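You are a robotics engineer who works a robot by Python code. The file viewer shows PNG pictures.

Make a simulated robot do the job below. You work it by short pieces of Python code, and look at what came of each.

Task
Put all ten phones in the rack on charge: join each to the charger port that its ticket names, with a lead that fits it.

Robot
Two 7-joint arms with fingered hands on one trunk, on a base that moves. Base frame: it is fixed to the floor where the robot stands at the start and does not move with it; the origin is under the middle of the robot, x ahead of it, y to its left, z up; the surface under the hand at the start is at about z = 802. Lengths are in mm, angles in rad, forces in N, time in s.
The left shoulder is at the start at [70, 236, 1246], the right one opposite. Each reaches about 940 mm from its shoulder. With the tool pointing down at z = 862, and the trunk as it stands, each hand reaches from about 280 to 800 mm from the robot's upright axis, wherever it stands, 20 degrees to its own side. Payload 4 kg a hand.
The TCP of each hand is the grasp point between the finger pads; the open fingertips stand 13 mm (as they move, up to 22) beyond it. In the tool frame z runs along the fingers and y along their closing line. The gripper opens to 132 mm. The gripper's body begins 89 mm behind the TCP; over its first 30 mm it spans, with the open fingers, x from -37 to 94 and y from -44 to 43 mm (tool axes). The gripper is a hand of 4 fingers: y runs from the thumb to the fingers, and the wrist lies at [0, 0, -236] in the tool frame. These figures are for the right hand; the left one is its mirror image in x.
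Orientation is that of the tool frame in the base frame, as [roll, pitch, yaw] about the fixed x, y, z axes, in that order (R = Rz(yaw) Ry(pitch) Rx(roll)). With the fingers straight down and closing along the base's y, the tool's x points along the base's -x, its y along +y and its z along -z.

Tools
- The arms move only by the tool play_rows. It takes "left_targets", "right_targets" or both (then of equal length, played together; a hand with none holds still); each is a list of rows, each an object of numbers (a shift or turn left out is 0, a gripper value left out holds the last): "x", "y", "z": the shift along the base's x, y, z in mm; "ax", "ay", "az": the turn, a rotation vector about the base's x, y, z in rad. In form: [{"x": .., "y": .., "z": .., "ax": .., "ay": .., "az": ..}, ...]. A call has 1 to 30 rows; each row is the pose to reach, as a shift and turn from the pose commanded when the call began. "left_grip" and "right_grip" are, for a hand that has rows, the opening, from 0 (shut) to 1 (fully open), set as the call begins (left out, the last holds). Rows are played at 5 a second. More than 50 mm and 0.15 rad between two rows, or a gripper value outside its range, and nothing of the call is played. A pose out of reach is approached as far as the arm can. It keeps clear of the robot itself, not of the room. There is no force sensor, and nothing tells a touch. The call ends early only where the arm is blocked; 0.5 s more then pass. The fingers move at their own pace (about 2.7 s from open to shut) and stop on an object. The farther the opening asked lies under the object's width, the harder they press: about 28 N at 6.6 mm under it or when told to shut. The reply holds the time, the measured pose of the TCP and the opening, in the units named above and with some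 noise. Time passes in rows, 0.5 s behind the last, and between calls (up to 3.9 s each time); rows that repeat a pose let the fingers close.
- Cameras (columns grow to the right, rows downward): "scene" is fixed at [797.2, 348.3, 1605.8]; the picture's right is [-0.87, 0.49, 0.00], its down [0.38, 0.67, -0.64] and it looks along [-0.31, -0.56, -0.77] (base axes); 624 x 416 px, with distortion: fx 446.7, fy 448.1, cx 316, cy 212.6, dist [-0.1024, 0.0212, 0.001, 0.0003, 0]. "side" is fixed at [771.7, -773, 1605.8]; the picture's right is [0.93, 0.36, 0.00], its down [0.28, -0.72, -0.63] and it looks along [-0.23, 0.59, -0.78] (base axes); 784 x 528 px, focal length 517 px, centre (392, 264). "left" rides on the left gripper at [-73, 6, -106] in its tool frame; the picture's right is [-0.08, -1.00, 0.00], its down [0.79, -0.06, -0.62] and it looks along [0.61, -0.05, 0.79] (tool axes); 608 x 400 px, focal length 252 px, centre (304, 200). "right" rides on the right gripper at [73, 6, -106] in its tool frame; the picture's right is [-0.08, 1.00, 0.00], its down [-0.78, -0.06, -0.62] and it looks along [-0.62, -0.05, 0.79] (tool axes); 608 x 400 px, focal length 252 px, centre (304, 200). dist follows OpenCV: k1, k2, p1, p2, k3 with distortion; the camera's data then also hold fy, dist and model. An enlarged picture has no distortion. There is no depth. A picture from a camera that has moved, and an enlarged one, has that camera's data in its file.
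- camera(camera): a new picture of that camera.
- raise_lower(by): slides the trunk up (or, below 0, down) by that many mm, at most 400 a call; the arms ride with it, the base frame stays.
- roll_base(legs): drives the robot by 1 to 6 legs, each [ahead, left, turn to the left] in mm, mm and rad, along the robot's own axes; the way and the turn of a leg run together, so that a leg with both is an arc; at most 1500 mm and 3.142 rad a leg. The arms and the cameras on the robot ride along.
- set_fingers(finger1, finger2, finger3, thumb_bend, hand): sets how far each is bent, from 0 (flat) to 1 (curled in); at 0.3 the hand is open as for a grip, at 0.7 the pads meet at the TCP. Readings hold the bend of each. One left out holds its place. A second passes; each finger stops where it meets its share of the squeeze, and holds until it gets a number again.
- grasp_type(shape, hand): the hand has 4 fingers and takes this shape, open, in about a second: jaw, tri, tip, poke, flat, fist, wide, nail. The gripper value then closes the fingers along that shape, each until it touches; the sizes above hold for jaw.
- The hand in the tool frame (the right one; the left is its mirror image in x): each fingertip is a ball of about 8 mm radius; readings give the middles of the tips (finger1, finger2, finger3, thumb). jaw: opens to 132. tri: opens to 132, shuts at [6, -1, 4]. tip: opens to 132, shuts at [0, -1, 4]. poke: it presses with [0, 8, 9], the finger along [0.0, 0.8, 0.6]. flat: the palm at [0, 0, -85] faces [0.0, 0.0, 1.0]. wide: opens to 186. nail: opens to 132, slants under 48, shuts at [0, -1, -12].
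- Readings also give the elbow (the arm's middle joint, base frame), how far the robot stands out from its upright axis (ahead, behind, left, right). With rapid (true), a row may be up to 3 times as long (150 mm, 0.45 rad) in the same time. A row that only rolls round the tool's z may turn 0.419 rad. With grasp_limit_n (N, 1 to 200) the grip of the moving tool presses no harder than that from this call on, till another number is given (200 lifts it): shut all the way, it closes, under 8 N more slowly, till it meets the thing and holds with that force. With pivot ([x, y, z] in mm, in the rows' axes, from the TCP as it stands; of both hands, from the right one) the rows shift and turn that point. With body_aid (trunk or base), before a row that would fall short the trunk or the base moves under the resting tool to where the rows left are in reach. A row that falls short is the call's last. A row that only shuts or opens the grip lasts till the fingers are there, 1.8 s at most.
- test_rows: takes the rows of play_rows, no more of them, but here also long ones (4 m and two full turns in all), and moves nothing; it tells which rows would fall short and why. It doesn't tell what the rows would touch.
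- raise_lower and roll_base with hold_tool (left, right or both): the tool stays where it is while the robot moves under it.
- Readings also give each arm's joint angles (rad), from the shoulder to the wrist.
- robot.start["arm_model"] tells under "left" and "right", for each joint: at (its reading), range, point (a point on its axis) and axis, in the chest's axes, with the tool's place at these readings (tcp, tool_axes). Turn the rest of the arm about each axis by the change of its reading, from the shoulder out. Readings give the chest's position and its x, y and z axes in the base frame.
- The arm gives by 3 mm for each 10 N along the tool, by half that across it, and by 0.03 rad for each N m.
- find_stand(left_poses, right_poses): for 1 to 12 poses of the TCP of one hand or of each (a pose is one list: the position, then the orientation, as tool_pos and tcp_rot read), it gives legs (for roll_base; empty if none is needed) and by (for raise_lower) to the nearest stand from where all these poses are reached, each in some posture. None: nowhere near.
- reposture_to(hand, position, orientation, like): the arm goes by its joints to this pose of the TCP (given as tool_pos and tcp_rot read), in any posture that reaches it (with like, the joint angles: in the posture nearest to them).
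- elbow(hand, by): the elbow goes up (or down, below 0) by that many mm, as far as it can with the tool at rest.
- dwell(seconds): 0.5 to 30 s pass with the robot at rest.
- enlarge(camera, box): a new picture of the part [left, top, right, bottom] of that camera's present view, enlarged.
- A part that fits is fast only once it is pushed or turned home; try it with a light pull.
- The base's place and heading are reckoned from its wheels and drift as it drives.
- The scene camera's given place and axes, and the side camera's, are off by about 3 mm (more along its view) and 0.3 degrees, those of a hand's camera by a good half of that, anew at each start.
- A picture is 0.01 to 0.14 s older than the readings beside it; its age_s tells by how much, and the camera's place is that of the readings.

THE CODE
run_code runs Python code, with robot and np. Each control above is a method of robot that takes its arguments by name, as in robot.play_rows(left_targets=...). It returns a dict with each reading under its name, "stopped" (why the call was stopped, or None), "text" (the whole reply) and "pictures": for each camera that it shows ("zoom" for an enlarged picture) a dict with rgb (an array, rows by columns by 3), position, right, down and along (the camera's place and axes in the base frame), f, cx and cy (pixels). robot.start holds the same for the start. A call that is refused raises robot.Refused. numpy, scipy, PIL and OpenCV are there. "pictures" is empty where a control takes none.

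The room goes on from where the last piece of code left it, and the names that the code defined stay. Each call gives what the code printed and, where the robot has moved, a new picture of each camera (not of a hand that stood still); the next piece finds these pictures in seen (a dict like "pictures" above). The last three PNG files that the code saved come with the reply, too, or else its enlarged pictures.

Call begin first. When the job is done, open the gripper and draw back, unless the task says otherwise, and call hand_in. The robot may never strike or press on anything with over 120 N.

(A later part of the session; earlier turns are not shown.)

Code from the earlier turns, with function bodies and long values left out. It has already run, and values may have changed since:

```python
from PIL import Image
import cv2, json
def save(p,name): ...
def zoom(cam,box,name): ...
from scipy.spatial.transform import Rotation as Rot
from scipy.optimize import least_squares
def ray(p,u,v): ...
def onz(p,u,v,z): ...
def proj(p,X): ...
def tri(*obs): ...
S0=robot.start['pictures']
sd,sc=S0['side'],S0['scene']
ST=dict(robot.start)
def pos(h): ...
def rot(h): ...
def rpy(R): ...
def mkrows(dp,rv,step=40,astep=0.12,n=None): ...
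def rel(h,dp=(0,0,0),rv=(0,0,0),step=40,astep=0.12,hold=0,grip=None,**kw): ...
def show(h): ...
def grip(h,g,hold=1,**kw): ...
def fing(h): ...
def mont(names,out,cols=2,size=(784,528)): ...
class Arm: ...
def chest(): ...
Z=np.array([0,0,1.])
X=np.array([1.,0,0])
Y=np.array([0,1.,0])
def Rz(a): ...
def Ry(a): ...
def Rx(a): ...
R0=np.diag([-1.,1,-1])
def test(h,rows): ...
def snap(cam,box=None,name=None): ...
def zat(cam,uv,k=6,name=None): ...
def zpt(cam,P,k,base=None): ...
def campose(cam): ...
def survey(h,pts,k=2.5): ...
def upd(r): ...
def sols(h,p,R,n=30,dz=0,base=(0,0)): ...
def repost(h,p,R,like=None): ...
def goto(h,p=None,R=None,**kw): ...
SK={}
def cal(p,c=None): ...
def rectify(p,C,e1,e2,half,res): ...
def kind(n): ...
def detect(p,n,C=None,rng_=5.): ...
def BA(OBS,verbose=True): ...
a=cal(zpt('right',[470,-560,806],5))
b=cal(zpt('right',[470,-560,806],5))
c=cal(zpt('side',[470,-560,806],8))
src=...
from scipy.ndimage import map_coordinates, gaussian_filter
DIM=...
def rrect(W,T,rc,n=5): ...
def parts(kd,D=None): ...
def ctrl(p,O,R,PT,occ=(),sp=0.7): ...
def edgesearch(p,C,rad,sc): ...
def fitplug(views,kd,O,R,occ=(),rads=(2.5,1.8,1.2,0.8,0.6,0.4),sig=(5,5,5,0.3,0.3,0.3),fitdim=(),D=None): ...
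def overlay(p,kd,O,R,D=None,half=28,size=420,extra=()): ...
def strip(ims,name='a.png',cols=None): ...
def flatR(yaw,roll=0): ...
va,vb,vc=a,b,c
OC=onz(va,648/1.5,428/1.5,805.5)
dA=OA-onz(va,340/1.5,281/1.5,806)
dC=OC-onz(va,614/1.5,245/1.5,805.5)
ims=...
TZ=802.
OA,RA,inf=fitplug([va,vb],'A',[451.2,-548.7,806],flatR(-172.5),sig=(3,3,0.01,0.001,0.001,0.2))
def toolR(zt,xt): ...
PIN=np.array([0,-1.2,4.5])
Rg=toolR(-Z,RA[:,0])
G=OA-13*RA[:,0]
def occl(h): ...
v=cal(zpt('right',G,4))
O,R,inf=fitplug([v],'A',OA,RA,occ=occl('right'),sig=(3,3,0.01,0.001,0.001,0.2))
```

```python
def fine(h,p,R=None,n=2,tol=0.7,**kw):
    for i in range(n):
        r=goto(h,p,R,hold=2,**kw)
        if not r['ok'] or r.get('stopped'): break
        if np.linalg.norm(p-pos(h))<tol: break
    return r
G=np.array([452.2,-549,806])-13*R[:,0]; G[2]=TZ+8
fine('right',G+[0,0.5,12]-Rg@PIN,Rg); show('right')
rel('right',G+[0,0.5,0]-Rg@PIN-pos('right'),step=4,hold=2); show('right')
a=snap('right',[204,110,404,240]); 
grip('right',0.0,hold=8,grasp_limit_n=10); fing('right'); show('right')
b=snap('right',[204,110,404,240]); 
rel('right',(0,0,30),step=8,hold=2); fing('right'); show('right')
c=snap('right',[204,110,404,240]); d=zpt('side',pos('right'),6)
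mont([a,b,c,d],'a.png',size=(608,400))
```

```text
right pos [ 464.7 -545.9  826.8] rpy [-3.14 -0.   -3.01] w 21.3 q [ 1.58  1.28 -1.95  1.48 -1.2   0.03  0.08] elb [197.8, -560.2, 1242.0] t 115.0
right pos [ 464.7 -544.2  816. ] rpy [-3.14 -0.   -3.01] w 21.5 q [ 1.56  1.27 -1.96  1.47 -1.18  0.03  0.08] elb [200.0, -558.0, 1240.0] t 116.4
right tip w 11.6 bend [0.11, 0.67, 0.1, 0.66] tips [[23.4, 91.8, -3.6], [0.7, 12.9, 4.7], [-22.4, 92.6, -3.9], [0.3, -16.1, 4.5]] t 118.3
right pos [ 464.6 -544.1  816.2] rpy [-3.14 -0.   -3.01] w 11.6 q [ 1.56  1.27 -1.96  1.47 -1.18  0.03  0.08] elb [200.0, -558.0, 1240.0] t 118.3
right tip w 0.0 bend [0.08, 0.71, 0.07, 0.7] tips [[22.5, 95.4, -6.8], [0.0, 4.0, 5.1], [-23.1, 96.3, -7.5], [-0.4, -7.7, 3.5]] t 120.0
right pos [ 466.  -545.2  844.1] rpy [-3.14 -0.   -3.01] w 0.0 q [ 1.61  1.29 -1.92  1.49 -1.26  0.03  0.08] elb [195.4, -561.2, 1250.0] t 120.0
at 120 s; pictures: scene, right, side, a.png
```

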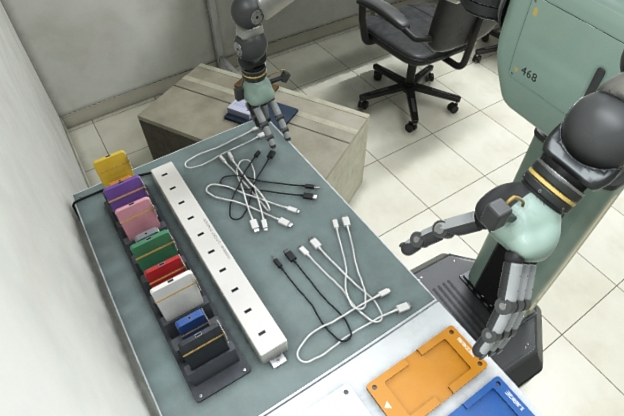

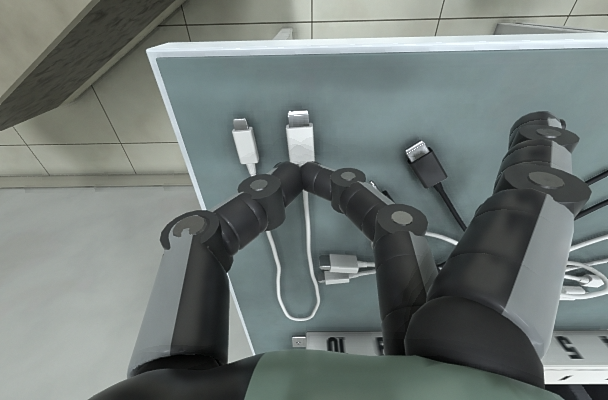

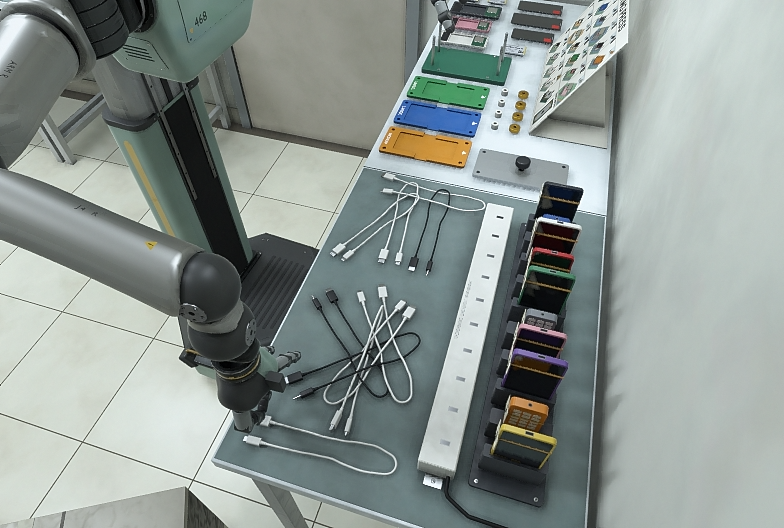

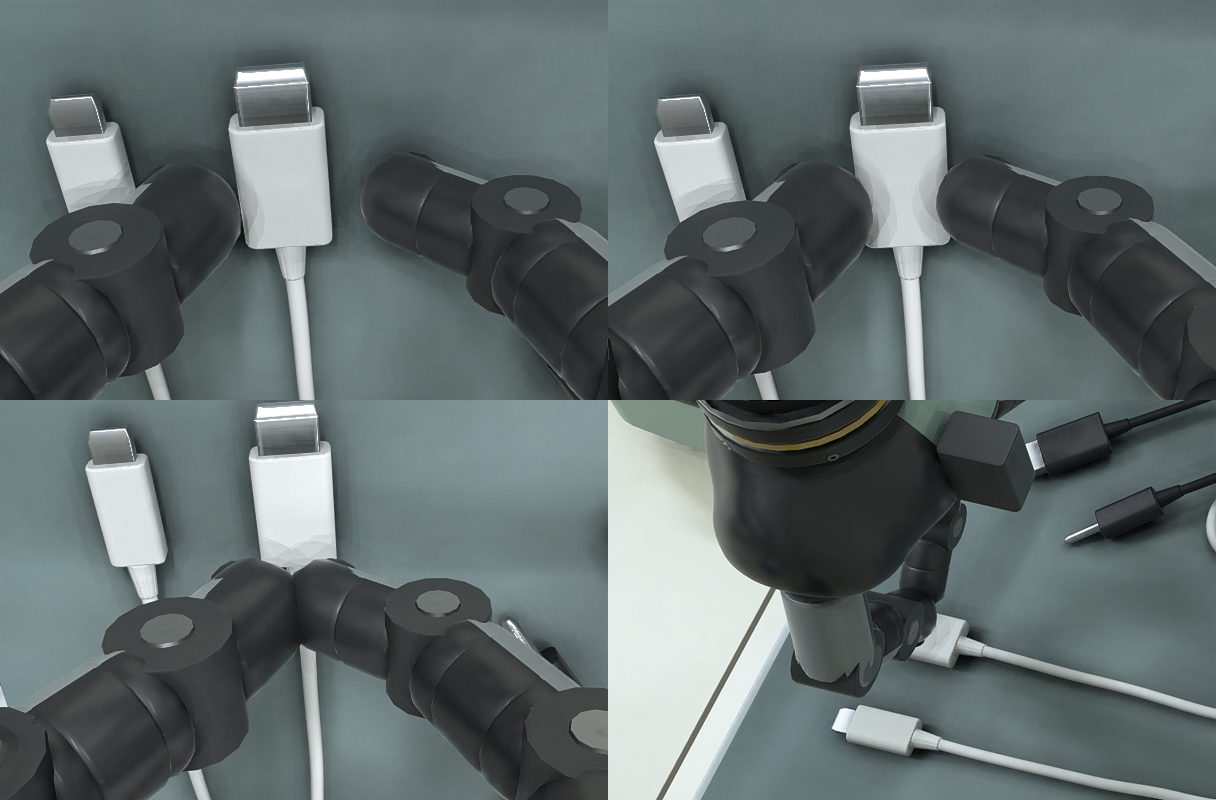

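```python
grip('right',0.16,hold=4)
fine('right',np.array([440,-505,840.]),Rg)
fine('right',np.array([440,-505,820.]),Rg); 
print(pos('right'))
for i in range(8):
    rel('right',(0,0,-1.2),hold=2); T=np.array(ST['right_fingertips']); print(i,pos('right'),T[1],T[3],ST['right_width'])
a=snap('right',[204,110,404,240])
rel('right',(0,0,30))
upd(robot.grasp_type(shape='nail',hand='right')); grip('right',0.19,hold=12); fing('right')
fine('right',np.array([440,-505,812.]),Rg); 
for i in range(12):
    rel('right',(0,0,-1.2),hold=2); T=np.array(ST['right_fingertips']); print(i,pos('right'),T[1],T[3],ST['right_width'])
b=snap('right',[204,110,404,240]); c=zpt('side',pos('right'),8); d=zpt('scene',pos('right'),8)
rel('right',(0,0,30))
mont([a,b,c,d],'a.png',size=(608,400))
```

```text
[ 438.9 -504.6  820.7]
0 [ 440.3 -505.3  820.1] [-0.5 18.7  4.5] [ -0.6 -19.6   3.1] 20.9
1 [ 439.  -504.2  818.3] [-0.5 18.7  4.5] [ -0.6 -19.6   3.1] 20.9
2 [ 439.2 -504.3  816.1] [-0.5 18.7  4.5] [ -0.6 -19.6   3.1] 20.9
3 [ 439.3 -504.   816.1] [-0.5 18.7  4.5] [ -0.6 -19.6   3.1] 21.4
4 [ 439.3 -504.3  816.3] [-0.5 18.7  4.5] [ -0.2 -19.1   3.3] 20.0
5 [ 439.3 -504.3  816.3] [-0.5 18.7  4.5] [ -0.2 -19.1   3.3] 20.7
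6 [ 439.3 -503.9  816. ] [-0.5 18.7  4.5] [  0.4 -19.8   2.8] 22.1
7 [ 439.3 -503.9  816.1] [-0.5 18.7  4.5] [  0.4 -19.8   2.8] 21.4
right nail w 25.1 bend [0.03, 0.68, 0.03, 0.51] tips [[23.0, 99.0, -8.8], [-0.2, 19.8, -11.1], [-23.3, 99.6, -10.0], [-0.6, -22.2, -12.5]] t 138.1
0 [ 440.5 -505.9  811. ] [ -0.2  19.8 -11.1] [ -0.6 -22.2 -12.5] 25.1
1 [ 440.7 -506.   809.8] [ -0.2  19.8 -11.1] [ -0.6 -22.2 -12.5] 25.1
2 [ 439.6 -505.9  808.8] [ -0.2  19.8 -11.1] [ -0.6 -22.2 -12.5] 25.1
3 [ 438.5 -506.9  805.6] [ -0.2  19.8 -11.1] [ -0.6 -22.2 -12.5] 25.1
4 [ 440.  -505.2  806.6] [ -0.2  19.8 -11.1] [ -0.6 -22.2 -12.5] 25.1
5 [ 439.3 -505.5  804.1] [ -0.2  19.8 -11.1] [ -0.6 -22.2 -12.5] 25.1
6 [ 439.4 -505.9  803.8] [ -0.2  19.8 -11.1] [ -0.6 -22.2 -12.5] 25.1
7 [ 440.  -505.   804.2] [ -0.2  19.8 -11.1] [ -0.6 -22.2 -12.5] 25.1
8 [ 439.7 -505.9  801.7] [ -0.2  19.8 -11.1] [ -0.6 -22.2 -12.5] 25.1
9 [ 438.6 -504.6  801.1] [ -0.2  19.8 -11.1] [ -0.1 -22.  -13.1] 25.0
10 [ 438.6 -504.9  800.7] [ -0.2  19.8 -11.1] [ -0.1 -22.  -13.1] 24.6
11 [ 438.7 -505.2  799.6] [ -0.2  19.8 -11.1] [  0.1 -22.5 -12. ] 24.5
at 150 s; pictures: scene, right, side, a.png
```

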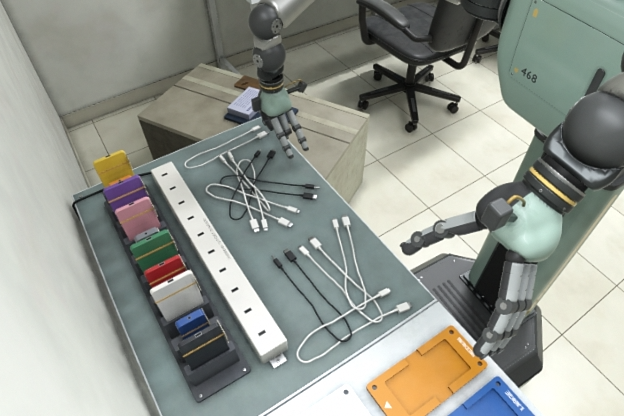

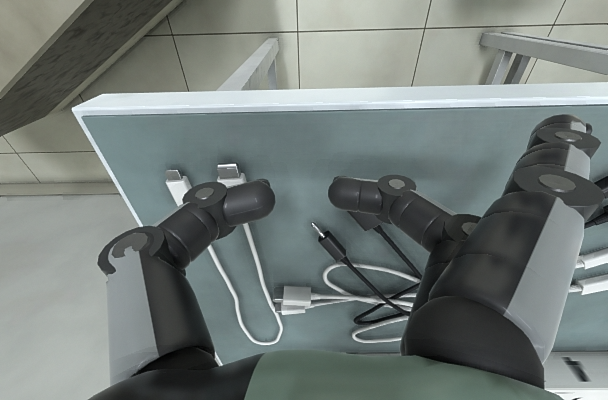

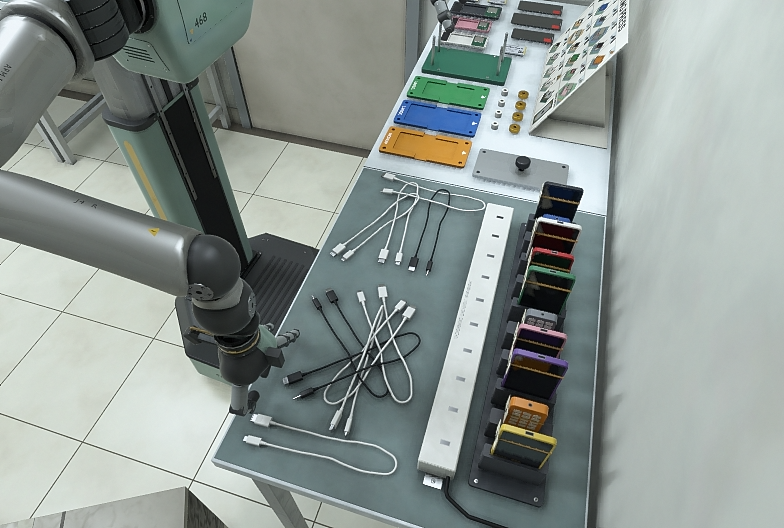

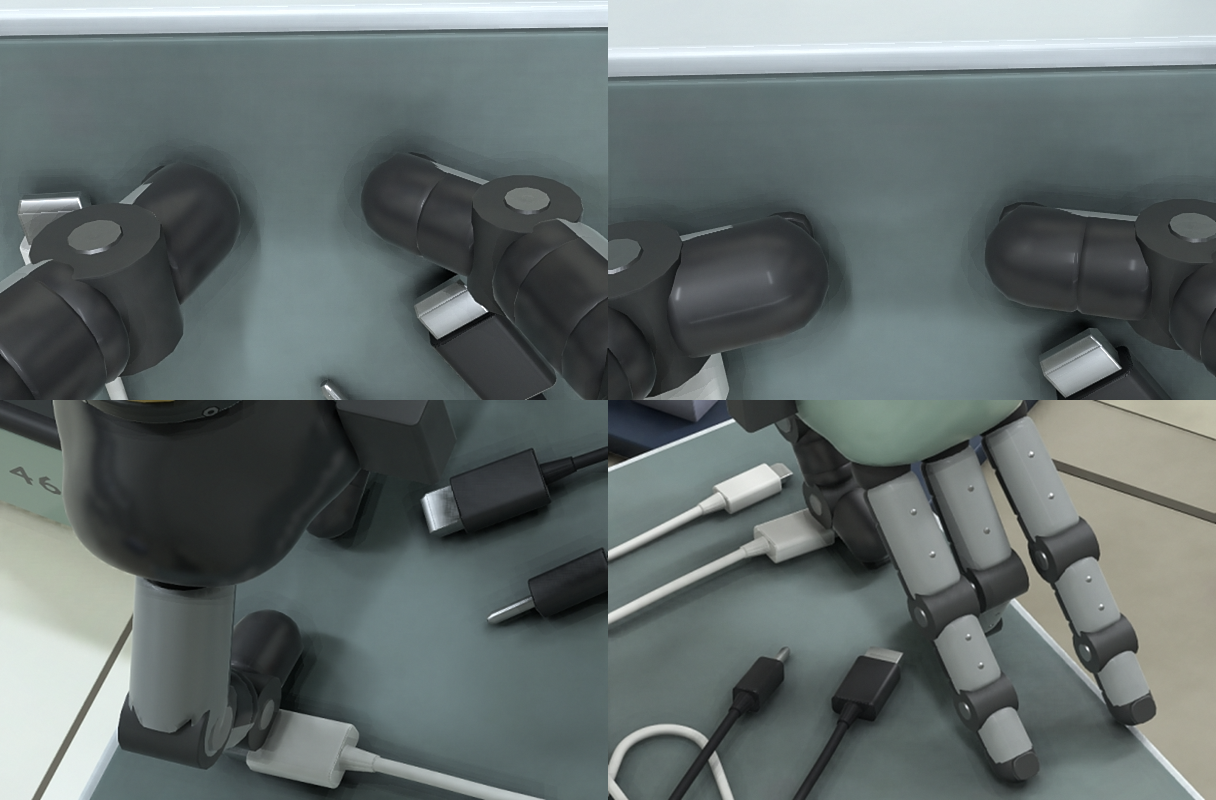

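```python
goto('right',[520,-500,1000])
Pq=np.array([600,-520,1150.]); xt=S0['side']['position']-Pq; xt/=np.linalg.norm(xt)
zt=-Z-xt*(-Z@xt); Rq=toolR(zt,xt)
print(Rq, Rot.from_matrix(Rq@rot('right').T).as_rotvec())
goto('right',Pq,Rq); show('right')
def toolview(p,h,ax,half=(120,90),cen=(0,10,-55),res=0.25,off=0):
    R=rot(h); e1=R[:,1] if ax=='x' else R[:,0]; C=pos(h)+R@np.array(cen,float)
    im=rectify(p,C,e1,R[:,2],half,res).copy(); im=(255*(im/255.)**0.7).astype(np.uint8)
    c1=cen[1] if ax=='x' else cen[0]
    for g in range(-200,201,20):
        u=int((g-c1+half[0])/res); v=int((g-cen[2]+half[1])/res)
        cv2.line(im,(u,0),(u,im.shape[0]),(255,255,0) if g else (255,0,0),1); cv2.line(im,(0,v),(im.shape[1],v),(255,255,0) if g else (255,0,0),1)
        cv2.putText(im,str(g),(u+2,12),0,0.4,(255,255,255)); cv2.putText(im,str(g),(2,v-2),0,0.4,(255,255,255))
    return im
grip('right',0.12,hold=5); fing('right')
p1=cal(zpt('side',pos('right')+rot('right')@[0,10,-50],3)); Image.fromarray(toolview(p1,'right','x')).save('a.png')
p1=cal(zpt('side',pos('right')+rot('right')@[0,0,-15],6)); Image.fromarray(toolview(p1,'right','x',half=(60,30),cen=(0,0,-20),res=0.125)).save('b.png')
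```

```text
[[ 0.31 -0.83  0.47]
 [-0.46 -0.56 -0.69]
 [ 0.83 -0.   -0.56]] [-1.06  0.47  1.84]
right pos [ 600.7 -518.1 1151.5] rpy [ 3.14 -0.98 -0.97] w 25.1 q [ 2.49  0.77 -2.57  1.89 -1.41 -0.45 -1.26] elb [251.8, -464.6, 1442.0] t 156.0
right nail w 15.9 bend [0.01, 0.71, 0.04, 0.55] tips [[22.5, 103.4, -12.4], [-0.1, 15.5, -11.0], [-23.0, 98.4, -7.6], [0.1, -17.6, -12.8]] t 158.3
at 158 s; pictures: scene, right, side, a.png, b.png
```

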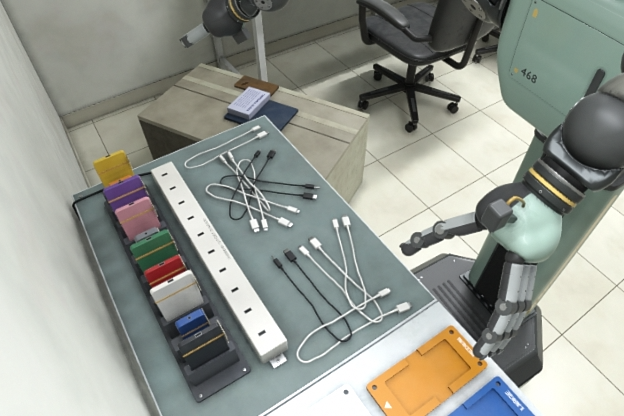

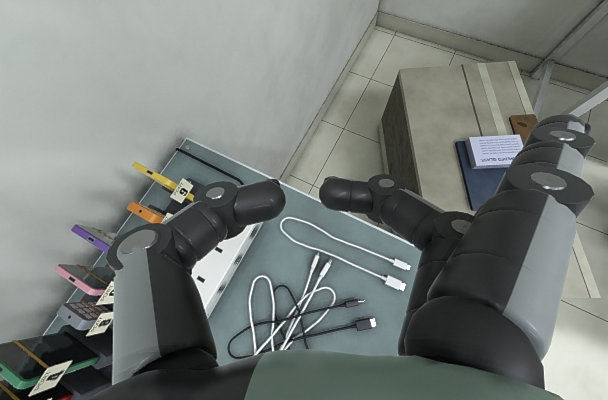

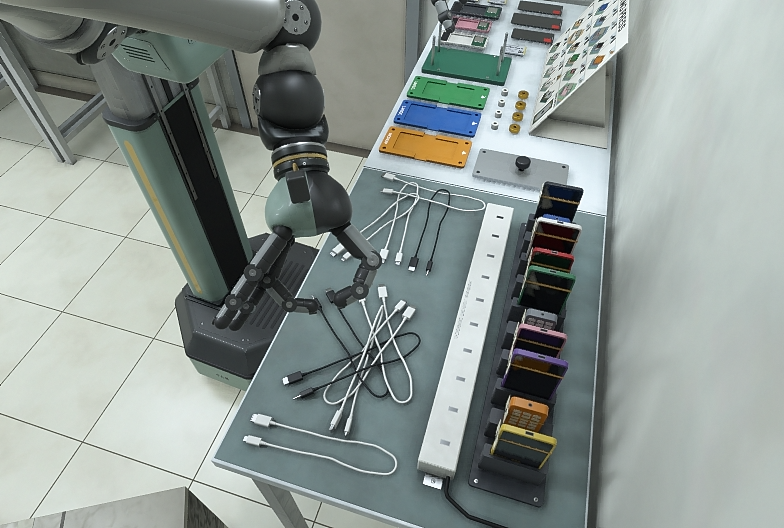

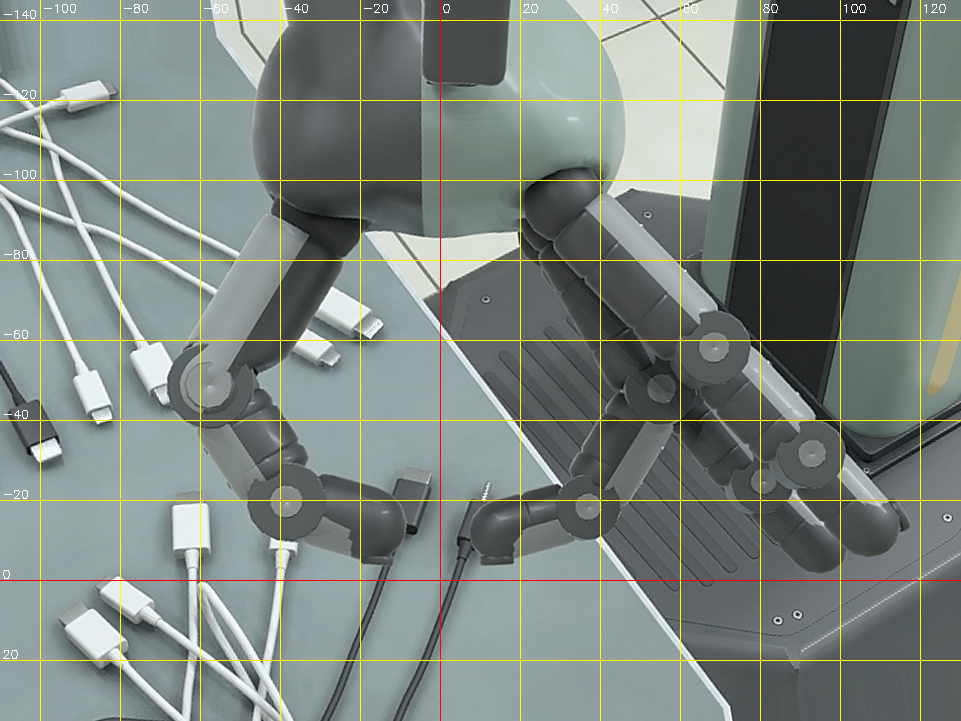

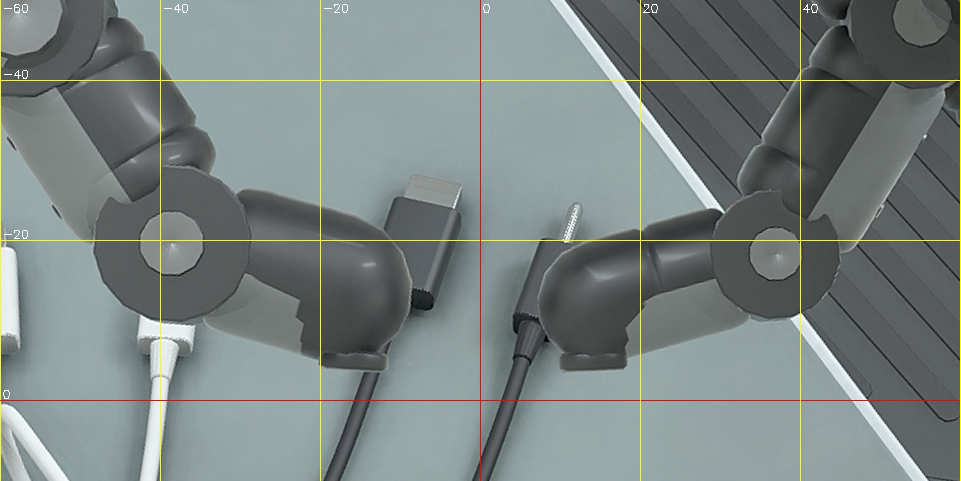

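```python
TZ=803.
upd(robot.grasp_type(shape='tip',hand='right')); grip('right',0.06,hold=14); upd(robot.dwell(seconds=1)); fing('right')
p1=cal(zpt('side',pos('right')+rot('right')@[0,10,-50],3)); i1=toolview(p1,'right','x',res=0.33)
rel('right',(0,0,0),rot('right')[:,2]*np.pi/2); show('right')
p1=cal(zpt('side',pos('right')+rot('right')@[0,0,-120],1.8)); i2=toolview(p1,'right','y',half=(130,170),cen=(10,0,-150),res=0.45)
Image.fromarray(i1).save('a.png');Image.fromarray(i2).save('b.png')
for uv in[(354,199),(362,178),(333,200)]: print(uv,onz(sc,*uv,0))
print(tri((sc,369,117),(sd,188,488)))
print('base',[onz(sd,*uv,150).round() for uv in[(176,298),(190,357),(240,378),(269,234),(318,250)]])
print('table leg',onz(sd,305,527,450),onz(sd,258,480,780))
```

```text
right tip w 7.9 bend [0.01, 0.68, 0.02, 0.68] tips [[23.5, 102.3, -11.9], [-0.2, 11.1, 6.2], [-22.8, 101.1, -10.2], [-0.2, -13.0, 3.9]] t 166.0
right pos [ 600.4 -519.4 1150.7] rpy [-2.16  0.   -2.54] w 7.9 q [ 2.44  0.81 -2.5   1.89 -1.47 -0.49  0.3 ] elb [252.2, -475.1, 1427.6] t 169.3
(354, 199) [ -61.13 -808.03   -0.  ]
(362, 178) [-171.85 -907.26    0.  ]
(333, 200) [  30.37 -851.94   -0.  ]
(array([ 197.02, -612.69,  645.28]), [133.76, 133.76])
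base [array([-292.,  -84.,  150.]), array([-112., -258.,  150.]), array([  74., -264.,  150.]), array([-142.,  293.,  150.]), array([ 67., 288., 150.])]
table leg [ 517.68 -607.77  450.  ] [ 492.69 -622.22  780.  ]
at 169 s; pictures: scene, right, side, a.png, b.png
```

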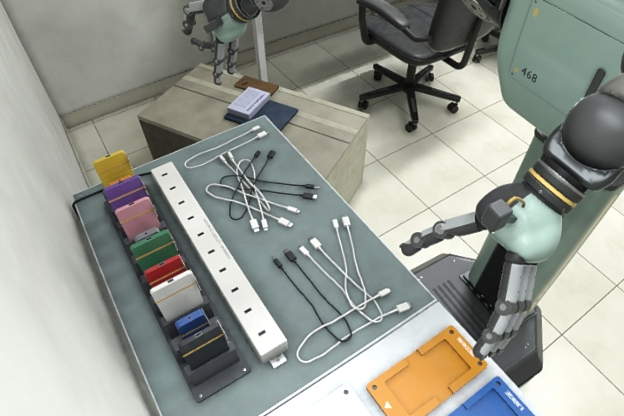

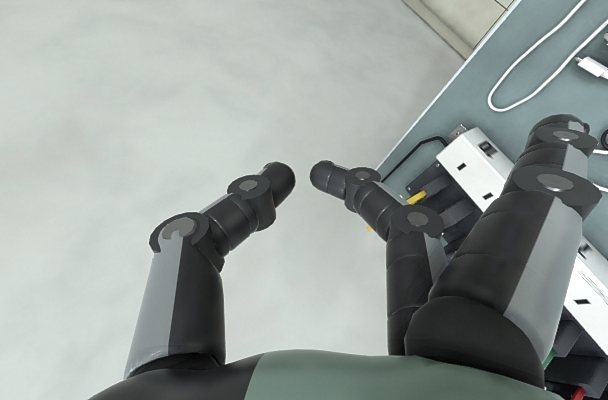

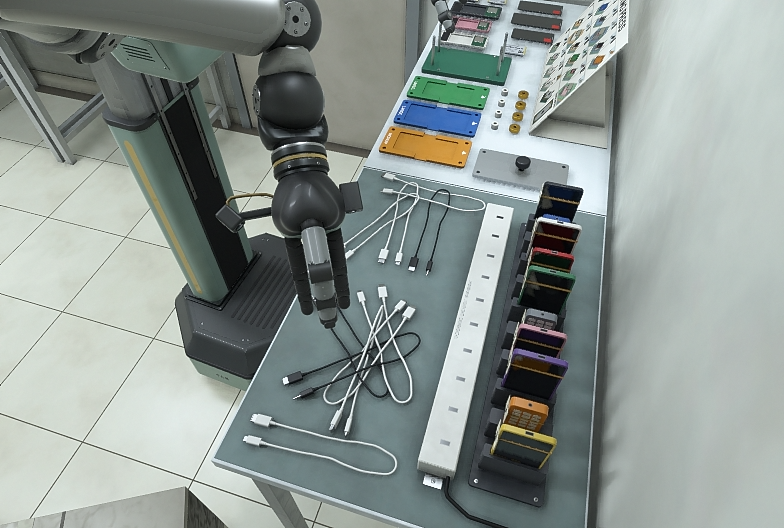

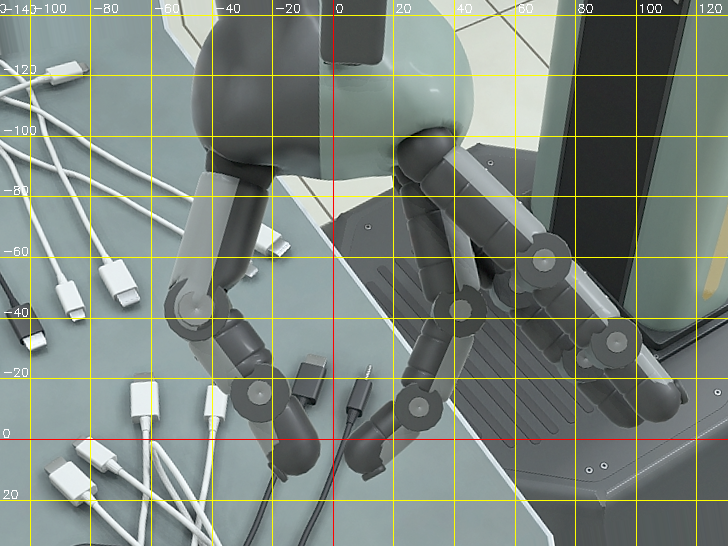

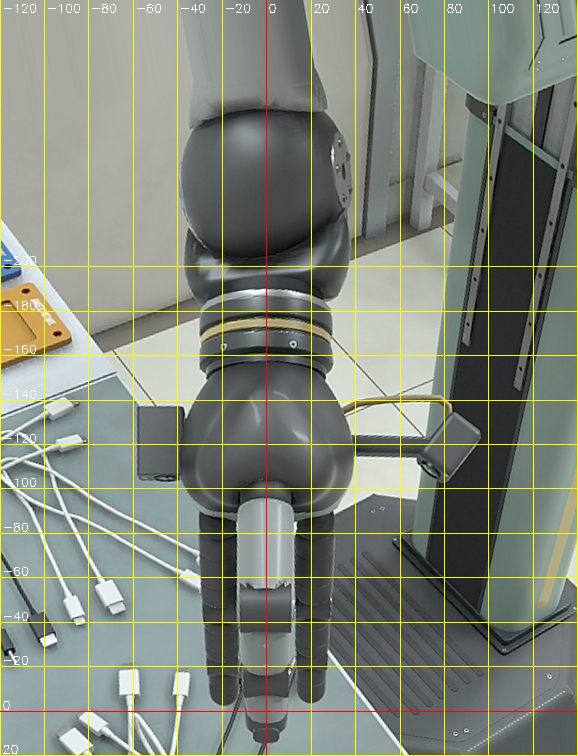

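```python
def locate(views,names=None,rng_=3,thr=0.8,sp=1.5,sr=0.0012,x0=None):
    """returns correction (dp,drot about camera) of a calibrated hand view; world = reported + correction"""
    x=np.zeros(6) if x0 is None else np.array(x0,float)
    def ap(p,x):
        q=dict(p); M=cv2.Rodrigues(np.array(x[3:]))[0]; q['position']=p['position']+x[:3]
        for k in('right','down','along'): q[k]=M@p[k]
        return q
    for it in range(2):
        ob=[]
        for p in views:
            for n in (names or SK):
                d=detect(ap(p,x),n,rng_=rng_ if it==0 else 2)
                if d and d[1]>thr: ob.append((p,n,d[0]))
        if not ob: return x,0,[],ap
        def f(x,raw=False):
            r=np.concatenate([(proj(ap(p,x),SK[n])-uv)*((SK[n]-p['position'])@p['along'])/p['f'] for p,n,uv in ob])
            if raw: return r
            r=r/0.06; r=np.sign(r)*np.sqrt(8*np.log1p(r*r/8))
            return np.r_[r,x[:3]/sp,x[3:]/sr]
        x=least_squares(f,x,x_scale=[1,1,1,.001,.001,.001]).x
    return x,float(np.abs(f(x,True)).max()),[o[1] for o in ob],ap
RF=Ry(-35)@R0   # right hand, camera on the robot's side
goto('right',[620,-400,1000],RF); show('right')
fine('right',np.array([730,-380,900.]),RF); show('right')
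def meas():
    v=cal(snap('right',[154,60,454,257])); x,e,ns,_=locate([v]); return v,pos('right')+x[:3],x,e,ns
v,p0,x,e,ns=meas(); print(p0,x[:3],x[3:]*1000,e,ns); save(v,'a.png')
cmd=np.zeros(3)
for d in[(0,0,0),(0,1,0),(0,1,0),(0,-1,0),(0,-.5,0),(1,0,0),(1,0,0),(-1,0,0),(0,0,-1),(0,0,-1),(0,0,-5),(0,0,5)]:
    rel('right',d,hold=2); cmd+=d; v,p1,x,e,ns=meas(); print(cmd,'true',p1-p0,'err',p1-p0-cmd,'read-true',-x[:3],(x[3:]*1000).round(1),round(e,2),len(ns))
```

```text
right pos [ 619.7 -400.1 1000.6] rpy [3.14 0.61 3.14] w 7.9 q [ 2.05  1.23 -2.13  1.91 -0.93 -0.25  0.61] elb [206.6, -556.5, 1302.3] t 171.8
right pos [ 731.2 -381.   901. ] rpy [-3.14  0.62 -3.14] w 7.9 q [ 1.72  0.89 -2.12  1.44 -0.64 -0.19  0.55] elb [309.9, -487.2, 1271.6] t 174.1
[ 731.35 -380.14  900.57] [ 0.15  0.86 -0.43] [ 0.18  0.03 -0.06] 0.00599837688770218 [7, 8, 9]
[0. 0. 0.] true [-0.06 -0.07 -0.02] err [-0.06 -0.07 -0.02] read-true [-0.19 -0.79  0.46] [ 0.1  0.  -0. ] 0.01 3
[0. 1. 0.] true [-0.23  0.72 -0.59] err [-0.23 -0.28 -0.59] read-true [ 0.09 -0.18  0.53] [-0.4  0.   0.3] 0.02 3
[0. 2. 0.] true [-0.27  0.73 -0.53] err [-0.27 -1.27 -0.53] read-true [ 0.02 -0.19  0.46] [-0.4  0.   0.3] 0.02 3
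[0. 1. 0.] true [-0.26  0.71 -0.59] err [-0.26 -0.29 -0.59] read-true [ 0.01 -0.17  0.53] [-0.4  0.   0.3] 0.02 3
[0.  0.5 0. ] true [-1.49  0.89 -0.49] err [-1.49  0.39 -0.49] read-true [ 0.44 -0.65  0.72] [ 0.4  0.1 -0.1] 0.02 3
[1.  0.5 0. ] true [2.67 0.49 2.24] err [ 1.67 -0.01  2.24] read-true [-1.72 -0.15 -0.5 ] [-0.2 -0.2  0.2] 0.01 3
[2.  0.5 0. ] true [ 1.22 -1.16  0.36] err [-0.78 -1.66  0.36] read-true [ 0.13 -0.2   0.47] [ 0.8  0.1 -0.6] 0.02 3
[1.  0.5 0. ] true [1.62 0.16 1.34] err [ 0.62 -0.34  1.34] read-true [-1.07 -0.32 -0.21] [-0.  -0.1  0.2] 0.01 3
[ 1.   0.5 -1. ] true [-0.42 -0.47  0.64] err [-1.42 -0.97  1.64] read-true [ 0.17 -1.49 -0.2 ] [-0.2 -0.   0.3] 0.01 3
[ 1.   0.5 -2. ] true [ 1.23 -1.64 -0.35] err [ 0.23 -2.14  1.65] read-true [-0.18 -0.62 -0.21] [-0.1 -0.   0.2] 0.01 3
[ 1.   0.5 -7. ] true [ 1.14 -0.03 -7.97] err [ 0.14 -0.53 -0.97] read-true [ 0.21 -1.33  2.  ] [ 0.7  0.2 -0.2] 0.02 3
[ 1.   0.5 -2. ] true [-0.01 -1.93 -0.79] err [-1.01 -2.43  1.21] read-true [ 0.06 -0.63  0.12] [ 0.2  0.  -0. ] 0.01 3
at 183 s; pictures: scene, right, side, a.png
```

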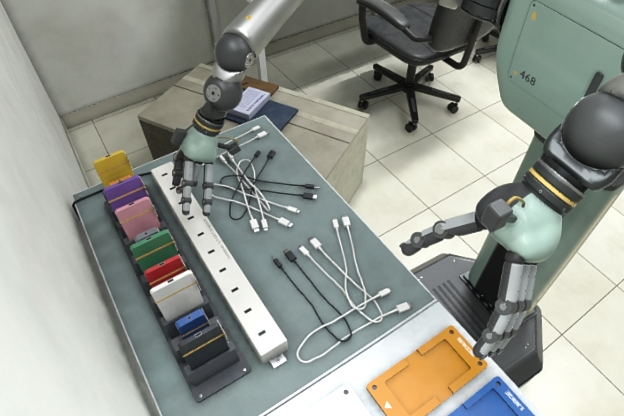

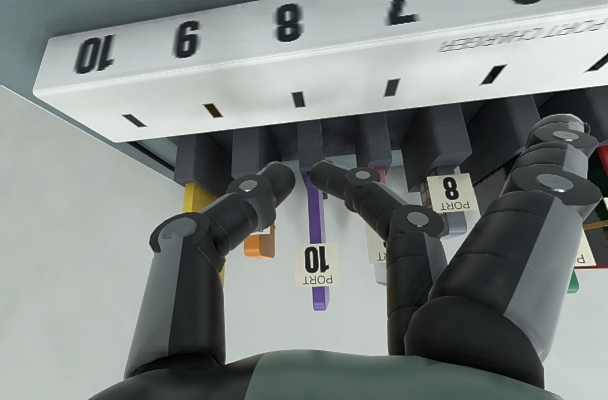

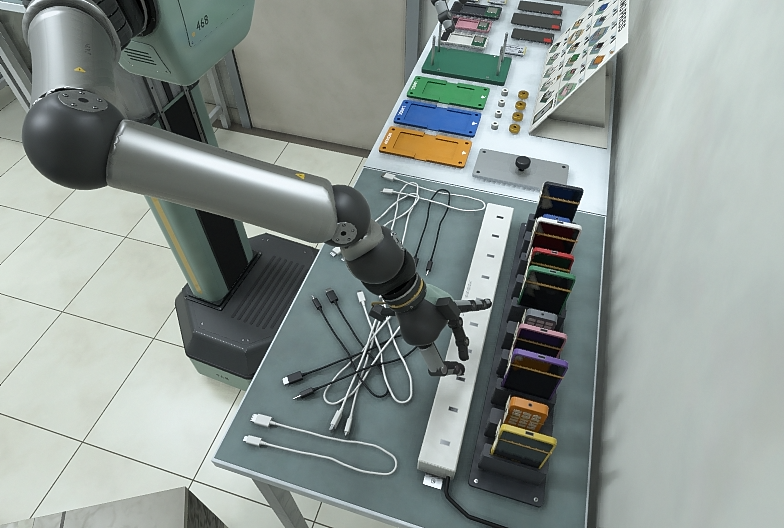

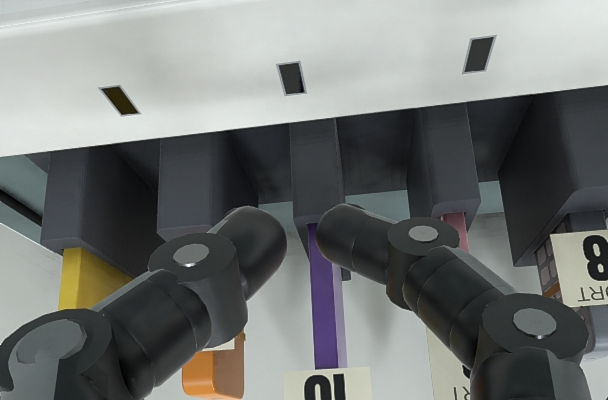

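```python
def line(tag):
    v,p1,x,e,ns=meas(); print(tag,'t',ST['t'],'true',p1-p0,'err',p1-p0-cmd,'read-true',-x[:3],'q',np.array(ST['right_joint angles'])*1000,'chest',ST['chest position']); return p1
line('now')
upd(robot.dwell(seconds=1)); line('dw')
for d in[(1,0,0),(0,1,0),(0,0,-1),(0,3,0),(0,0,-3)]:
    rel('right',d); cmd+=d; line(str(d))
    for i in range(2):
        upd(robot.dwell(seconds=0.7)); line('   dw')
```

```text
now t 182.5 true [-0.01 -1.93 -0.79] err [-1.01 -2.43  1.21] read-true [ 0.06 -0.63  0.12] q [ 1754.   878. -2159.  1443.  -621.  -173.   567.] chest [4.9, 0.1, 1246.0]
dw t 183.5 true [ 0.1  -1.76 -1.08] err [-0.9  -2.26  0.92] read-true [ 0.06 -0.6   0.21] q [ 1752.   878. -2159.  1443.  -621.  -173.   567.] chest [4.9, 0.1, 1246.0]
(1, 0, 0) t 184.2 true [ 1.7  -1.28 -1.59] err [-0.3  -1.78  0.41] read-true [ 0.05 -0.68  1.12] q [ 1754.   876. -2159.  1438.  -623.  -169.   565.] chest [5.0, 0.1, 1246.0]
   dw t 184.9 true [ 1.83 -1.2  -1.91] err [-0.17 -1.7   0.09] read-true [ 0.02 -0.66  1.14] q [ 1752.   874. -2159.  1438.  -621.  -169.   565.] chest [4.9, 0.1, 1246.0]
   dw t 185.6 true [ 1.82 -1.25 -1.89] err [-0.18 -1.75  0.11] read-true [ 0.03 -0.71  1.13] q [ 1752.   874. -2159.  1438.  -621.  -169.   565.] chest [4.9, 0.1, 1246.0]
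(0, 1, 0) t 185.9 true [ 1.74 -1.19 -0.58] err [-0.26 -2.69  1.42] read-true [-0.58 -0.17  0.31] q [ 1752.   874. -2157.  1440.  -623.  -171.   569.] chest [4.9, 0.1, 1246.0]
   dw t 186.6 true [ 1.82 -1.13 -0.54] err [-0.18 -2.63  1.46] read-true [-0.67 -0.13  0.27] q [ 1752.   874. -2157.  1440.  -623.  -171.   569.] chest [4.9, 0.1, 1246.0]
   dw t 187.3 true [ 1.73 -1.17 -0.52] err [-0.27 -2.67  1.48] read-true [-0.58 -0.19  0.25] q [ 1752.   874. -2157.  1440.  -623.  -171.   569.] chest [4.9, 0.1, 1246.0]
(0, 0, -1) t 187.9 true [ 2.1   0.6  -0.89] err [ 0.1  -0.9   2.11] read-true [-0.05 -0.66 -0.18] q [ 1749.   873. -2157.  1436.  -620.  -171.   567.] chest [5.0, 0.1, 1246.0]
   dw t 188.6 true [ 2.29  0.56 -0.84] err [ 0.29 -0.94  2.16] read-true [-0.14 -0.72 -0.13] q [ 1749.   873. -2157.  1438.  -620.  -171.   567.] chest [5.0, 0.1, 1246.0]
   dw t 189.3 true [ 2.28  0.51 -0.91] err [ 0.28 -0.99  2.09] read-true [-0.13 -0.67 -0.06] q [ 1749.   873. -2157.  1436.  -620.  -171.   567.] chest [4.9, 0.1, 1246.0]
(0, 3, 0) t 189.8 true [ 0.65  4.45 -1.11] err [-1.35 -0.05  1.89] read-true [ 0.6  -1.21  0.45] q [ 1751.   871. -2155.  1443.  -625.  -176.   572.] chest [4.9, 0.2, 1246.0]
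   dw t 190.5 true [ 0.84  4.89 -1.23] err [-1.16  0.39  1.77] read-true [ 0.61 -1.35  0.36] q [ 1749.   871. -2155.  1443.  -625.  -176.   572.] chest [4.9, 0.1, 1246.0]
   dw t 191.2 true [ 0.9   4.72 -1.27] err [-1.1   0.22  1.73] read-true [ 0.55 -1.28  0.4 ] q [ 1749.   871. -2155.  1443.  -625.  -176.   572.] chest [4.9, 0.1, 1246.0]
(0, 0, -3) t 191.7 true [ 2.17  3.09 -6.14] err [ 0.17 -1.41 -0.14] read-true [ 0.08 -1.05  0.78] q [ 1742.   867. -2155.  1438.  -618.  -178.   571.] chest [5.0, 0.1, 1246.0]
   dw t 192.4 true [ 2.31  2.84 -6.03] err [ 0.31 -1.66 -0.03] read-true [-0.05 -1.    0.77] q [ 1742.   867. -2155.  1438.  -618.  -178.   571.] chest [5.0, 0.1, 1246.0]
   dw t 193.1 true [ 2.27  2.82 -6.05] err [ 0.27 -1.68 -0.05] read-true [-0.11 -0.98  0.78] q [ 1742.   867. -2155.  1438.  -618.  -178.   571.] chest [5.0, 0.1, 1246.0]
at 193 s; pictures: scene, right, side, 275_zoom.png, 277_zoom.png, 279_zoom.png
```

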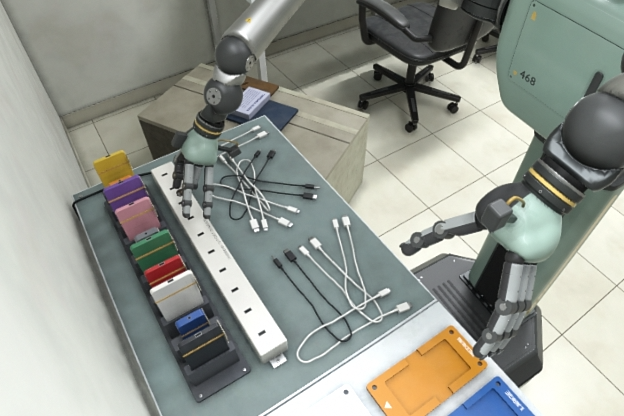

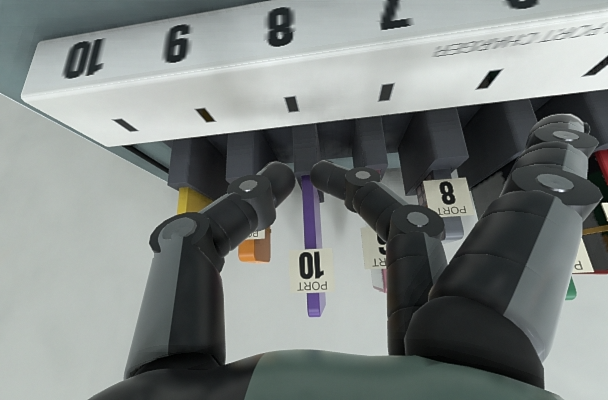

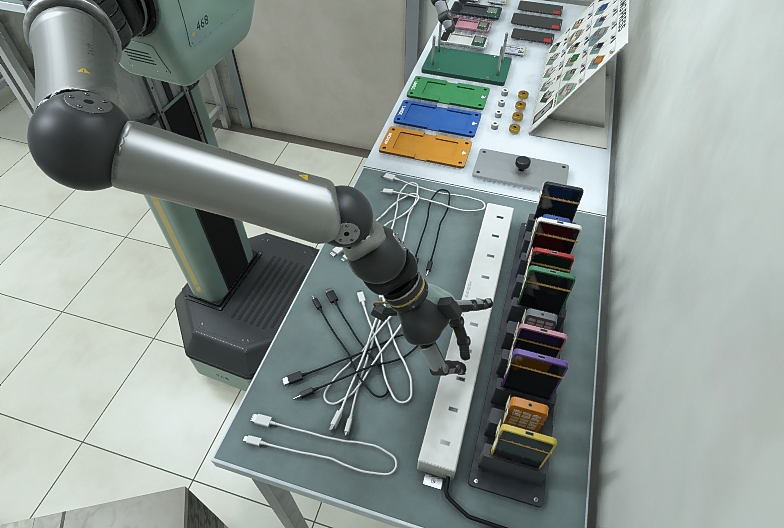

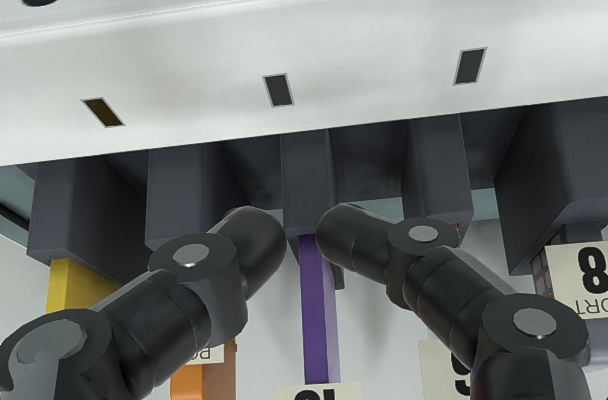

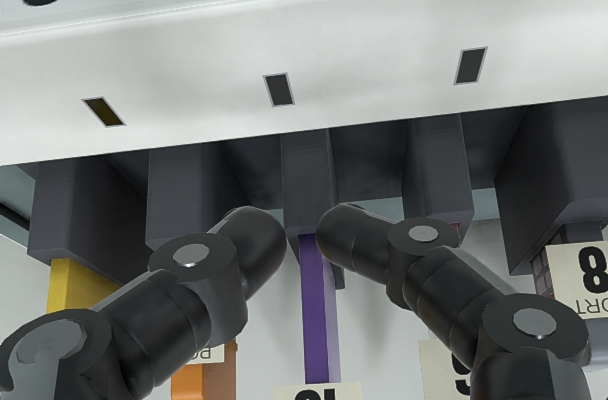

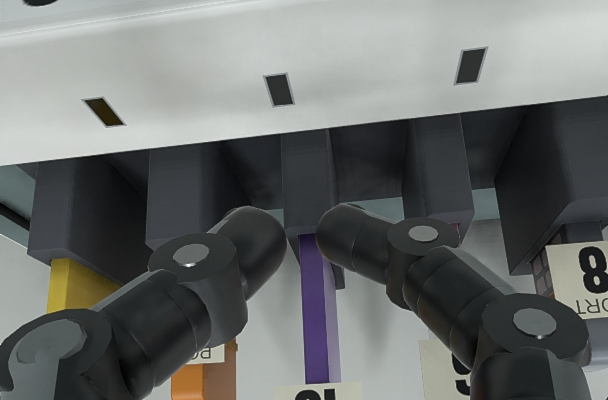

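```python
def line(tag):
    v,p1,x,e,ns=meas(); print(tag,'t',ST['t'],'true',p1-p0,'err',p1-p0-cmd,'chest',ST['chest position'],np.array(ST['right_joint angles'])*1000); return p1
def trunk(by,**kw): return upd(robot.raise_lower(by=float(by),**kw))
for b in(-3,-1,-8,2,10):
    trunk(b); cmd+=[0,0,b]; line(str(b))
Image.new('RGB',(8,8)).save('a.png')
```

```text
-3 t 193.9 true [ 1.06  3.45 -7.27] err [-0.94 -1.05  1.73] chest [3.2, -0.2, 1241.1] [ 1749.   867. -2162.  1442.  -616.  -176.   576.]
-1 t 194.6 true [ 1.31  4.09 -8.17] err [-0.69 -0.41  1.83] chest [3.2, -0.1, 1241.2] [ 1745.   867. -2162.  1440.  -613.  -176.   574.]
-8 t 195.4 true [  2.5    3.81 -14.78] err [ 0.5  -0.69  3.22] chest [4.2, -0.3, 1236.7] [ 1738.   867. -2157.  1438.  -613.  -178.   571.]
2 t 196.2 true [  2.39   4.18 -14.9 ] err [ 0.39 -0.32  1.1 ] chest [4.4, -0.5, 1236.7] [ 1740.   867. -2157.  1438.  -616.  -178.   571.]
10 t 197.1 true [ 2.91  3.25 -5.4 ] err [ 0.91 -1.25  0.6 ] chest [5.7, -0.8, 1243.6] [ 1745.   867. -2157.  1440.  -620.  -176.   572.]
at 197 s; pictures: scene, side, a.png
```

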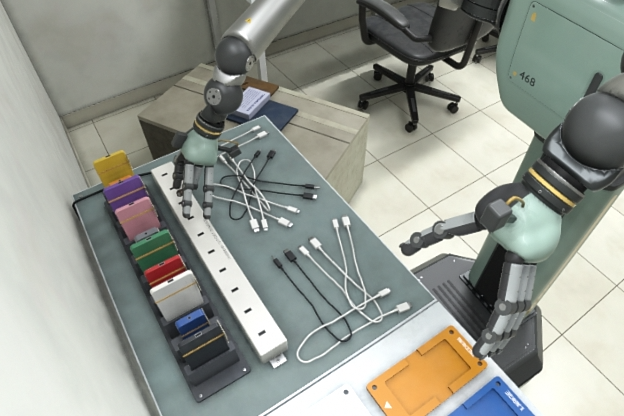

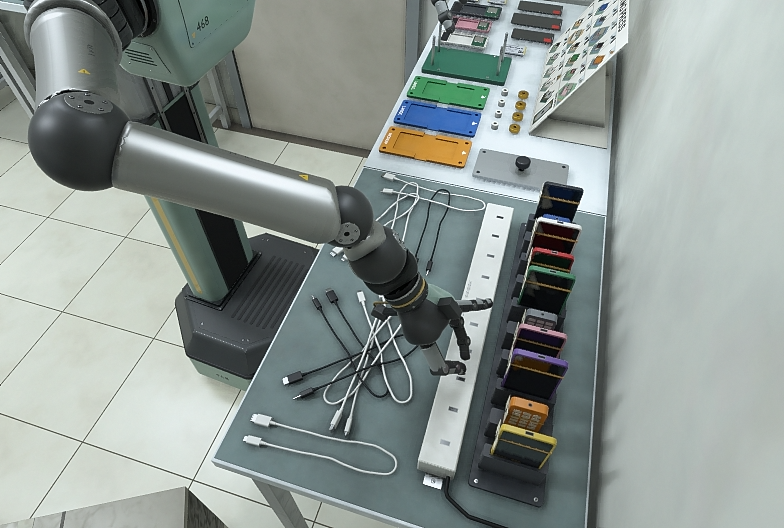

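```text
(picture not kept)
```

```python
def ortho(cam='side',cen=(560,-250),half=(200,390),res=0.8,k=1.6,z=806,draw=(),view=None):
    """map view: up = +x, left = +y"""
    p=cal(zpt(cam,[cen[0],cen[1],z],k)) if view is None else view
    im=rectify(p,np.array([cen[0],cen[1],z],float),-Y,-X,(half[1],half[0]),res).copy()
    f=lambda P:np.array([(cen[1]-P[1]+half[1])/res,(cen[0]-P[0]+half[0])/res])
    st=50 if half[0]>110 else 20
    for g in range(-1000,1001,st):
        u=int(f((0,g))[0]);v=int(f((g,0))[1])
        cv2.line(im,(u,0),(u,8),(255,255,0)); cv2.putText(im,str(g),(u-12,20),0,0.4,(255,255,0)); cv2.line(im,(0,v),(8,v),(255,255,0)); cv2.putText(im,str(g),(10,v+4),0,0.4,(255,255,0))
        for g2 in range(-1000,1001,st): cv2.circle(im,tuple(int(a) for a in f((g,g2))),1,(255,255,0))
    for pl in draw: cv2.polylines(im,[(np.array([f(P) for P in pl])*16).astype(np.int32)],True,(255,0,0),1,cv2.LINE_AA,4)
    return im,p
rel('right',(-60,0,40))
goto('right',[470,-545,900],Rg,grip=0.165)
OA,RA=np.array([452.5,-547.5,807]),flatR(-172.3)
G=OA-12*RA[:,0]; G[2]=TZ+9
fine('right',G+[0,0,30]-Rg@PIN,Rg); fing('right')
v=cal(zpt('right',G,4)); OA,RA,inf=fitplug([v],'A',OA,RA,occ=occl('right'),sig=(3,3,0.01,0.001,0.001,0.2)); print(OA,RA[:,0],inf['q'])
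G=OA-12*RA[:,0]; G[2]=TZ+9
fine('right',G+[0,0,11]-Rg@PIN,Rg)
rel('right',G-Rg@PIN-pos('right'),step=4,hold=1); show('right')
grip('right',0.0,hold=8,grasp_limit_n=4); fing('right')
a=snap('right',[204,110,404,240])
rel('right',22*RA[:,0]+[0,6,0],step=4,hold=1); fing('right')
b=snap('right',[204,110,404,240])
grip('right',0.17,hold=4)
rel('right',(0,0,50),step=15)
c=snap('right',[204,60,404,190])
mont([a,b,c],'a.png',cols=3,size=(608,400))
```

```text
right tip w 21.9 bend [0.01, 0.64, 0.02, 0.64] tips [[23.5, 102.3, -11.9], [-0.2, 17.7, 5.0], [-22.8, 101.1, -10.2], [-0.6, -21.3, 3.7]] t 203.1
[ 452.4 -547.8  807. ] [-0.99 -0.12  0.  ] [(123, 0.89)]
right pos [ 464.6 -545.2  816.6] rpy [ 3.14  0.   -3.01] w 21.7 q [ 1.71  1.25 -2.17  1.48 -1.12  0.09  0.1 ] elb [206.2, -556.0, 1251.7] t 205.6
right tip w 12.9 bend [0.19, 0.67, 0.1, 0.66] tips [[22.6, 86.6, -0.2], [-0.5, 13.1, 4.9], [-22.9, 92.4, -3.6], [-0.4, -16.5, 2.7]] t 208.0
right tip w 12.9 bend [0.19, 0.67, 0.1, 0.66] tips [[22.6, 86.6, -0.2], [-0.5, 13.1, 4.9], [-22.9, 92.4, -3.6], [-0.4, -16.5, 2.7]] t 209.6
at 213 s; pictures: scene, right, side, a.png
```

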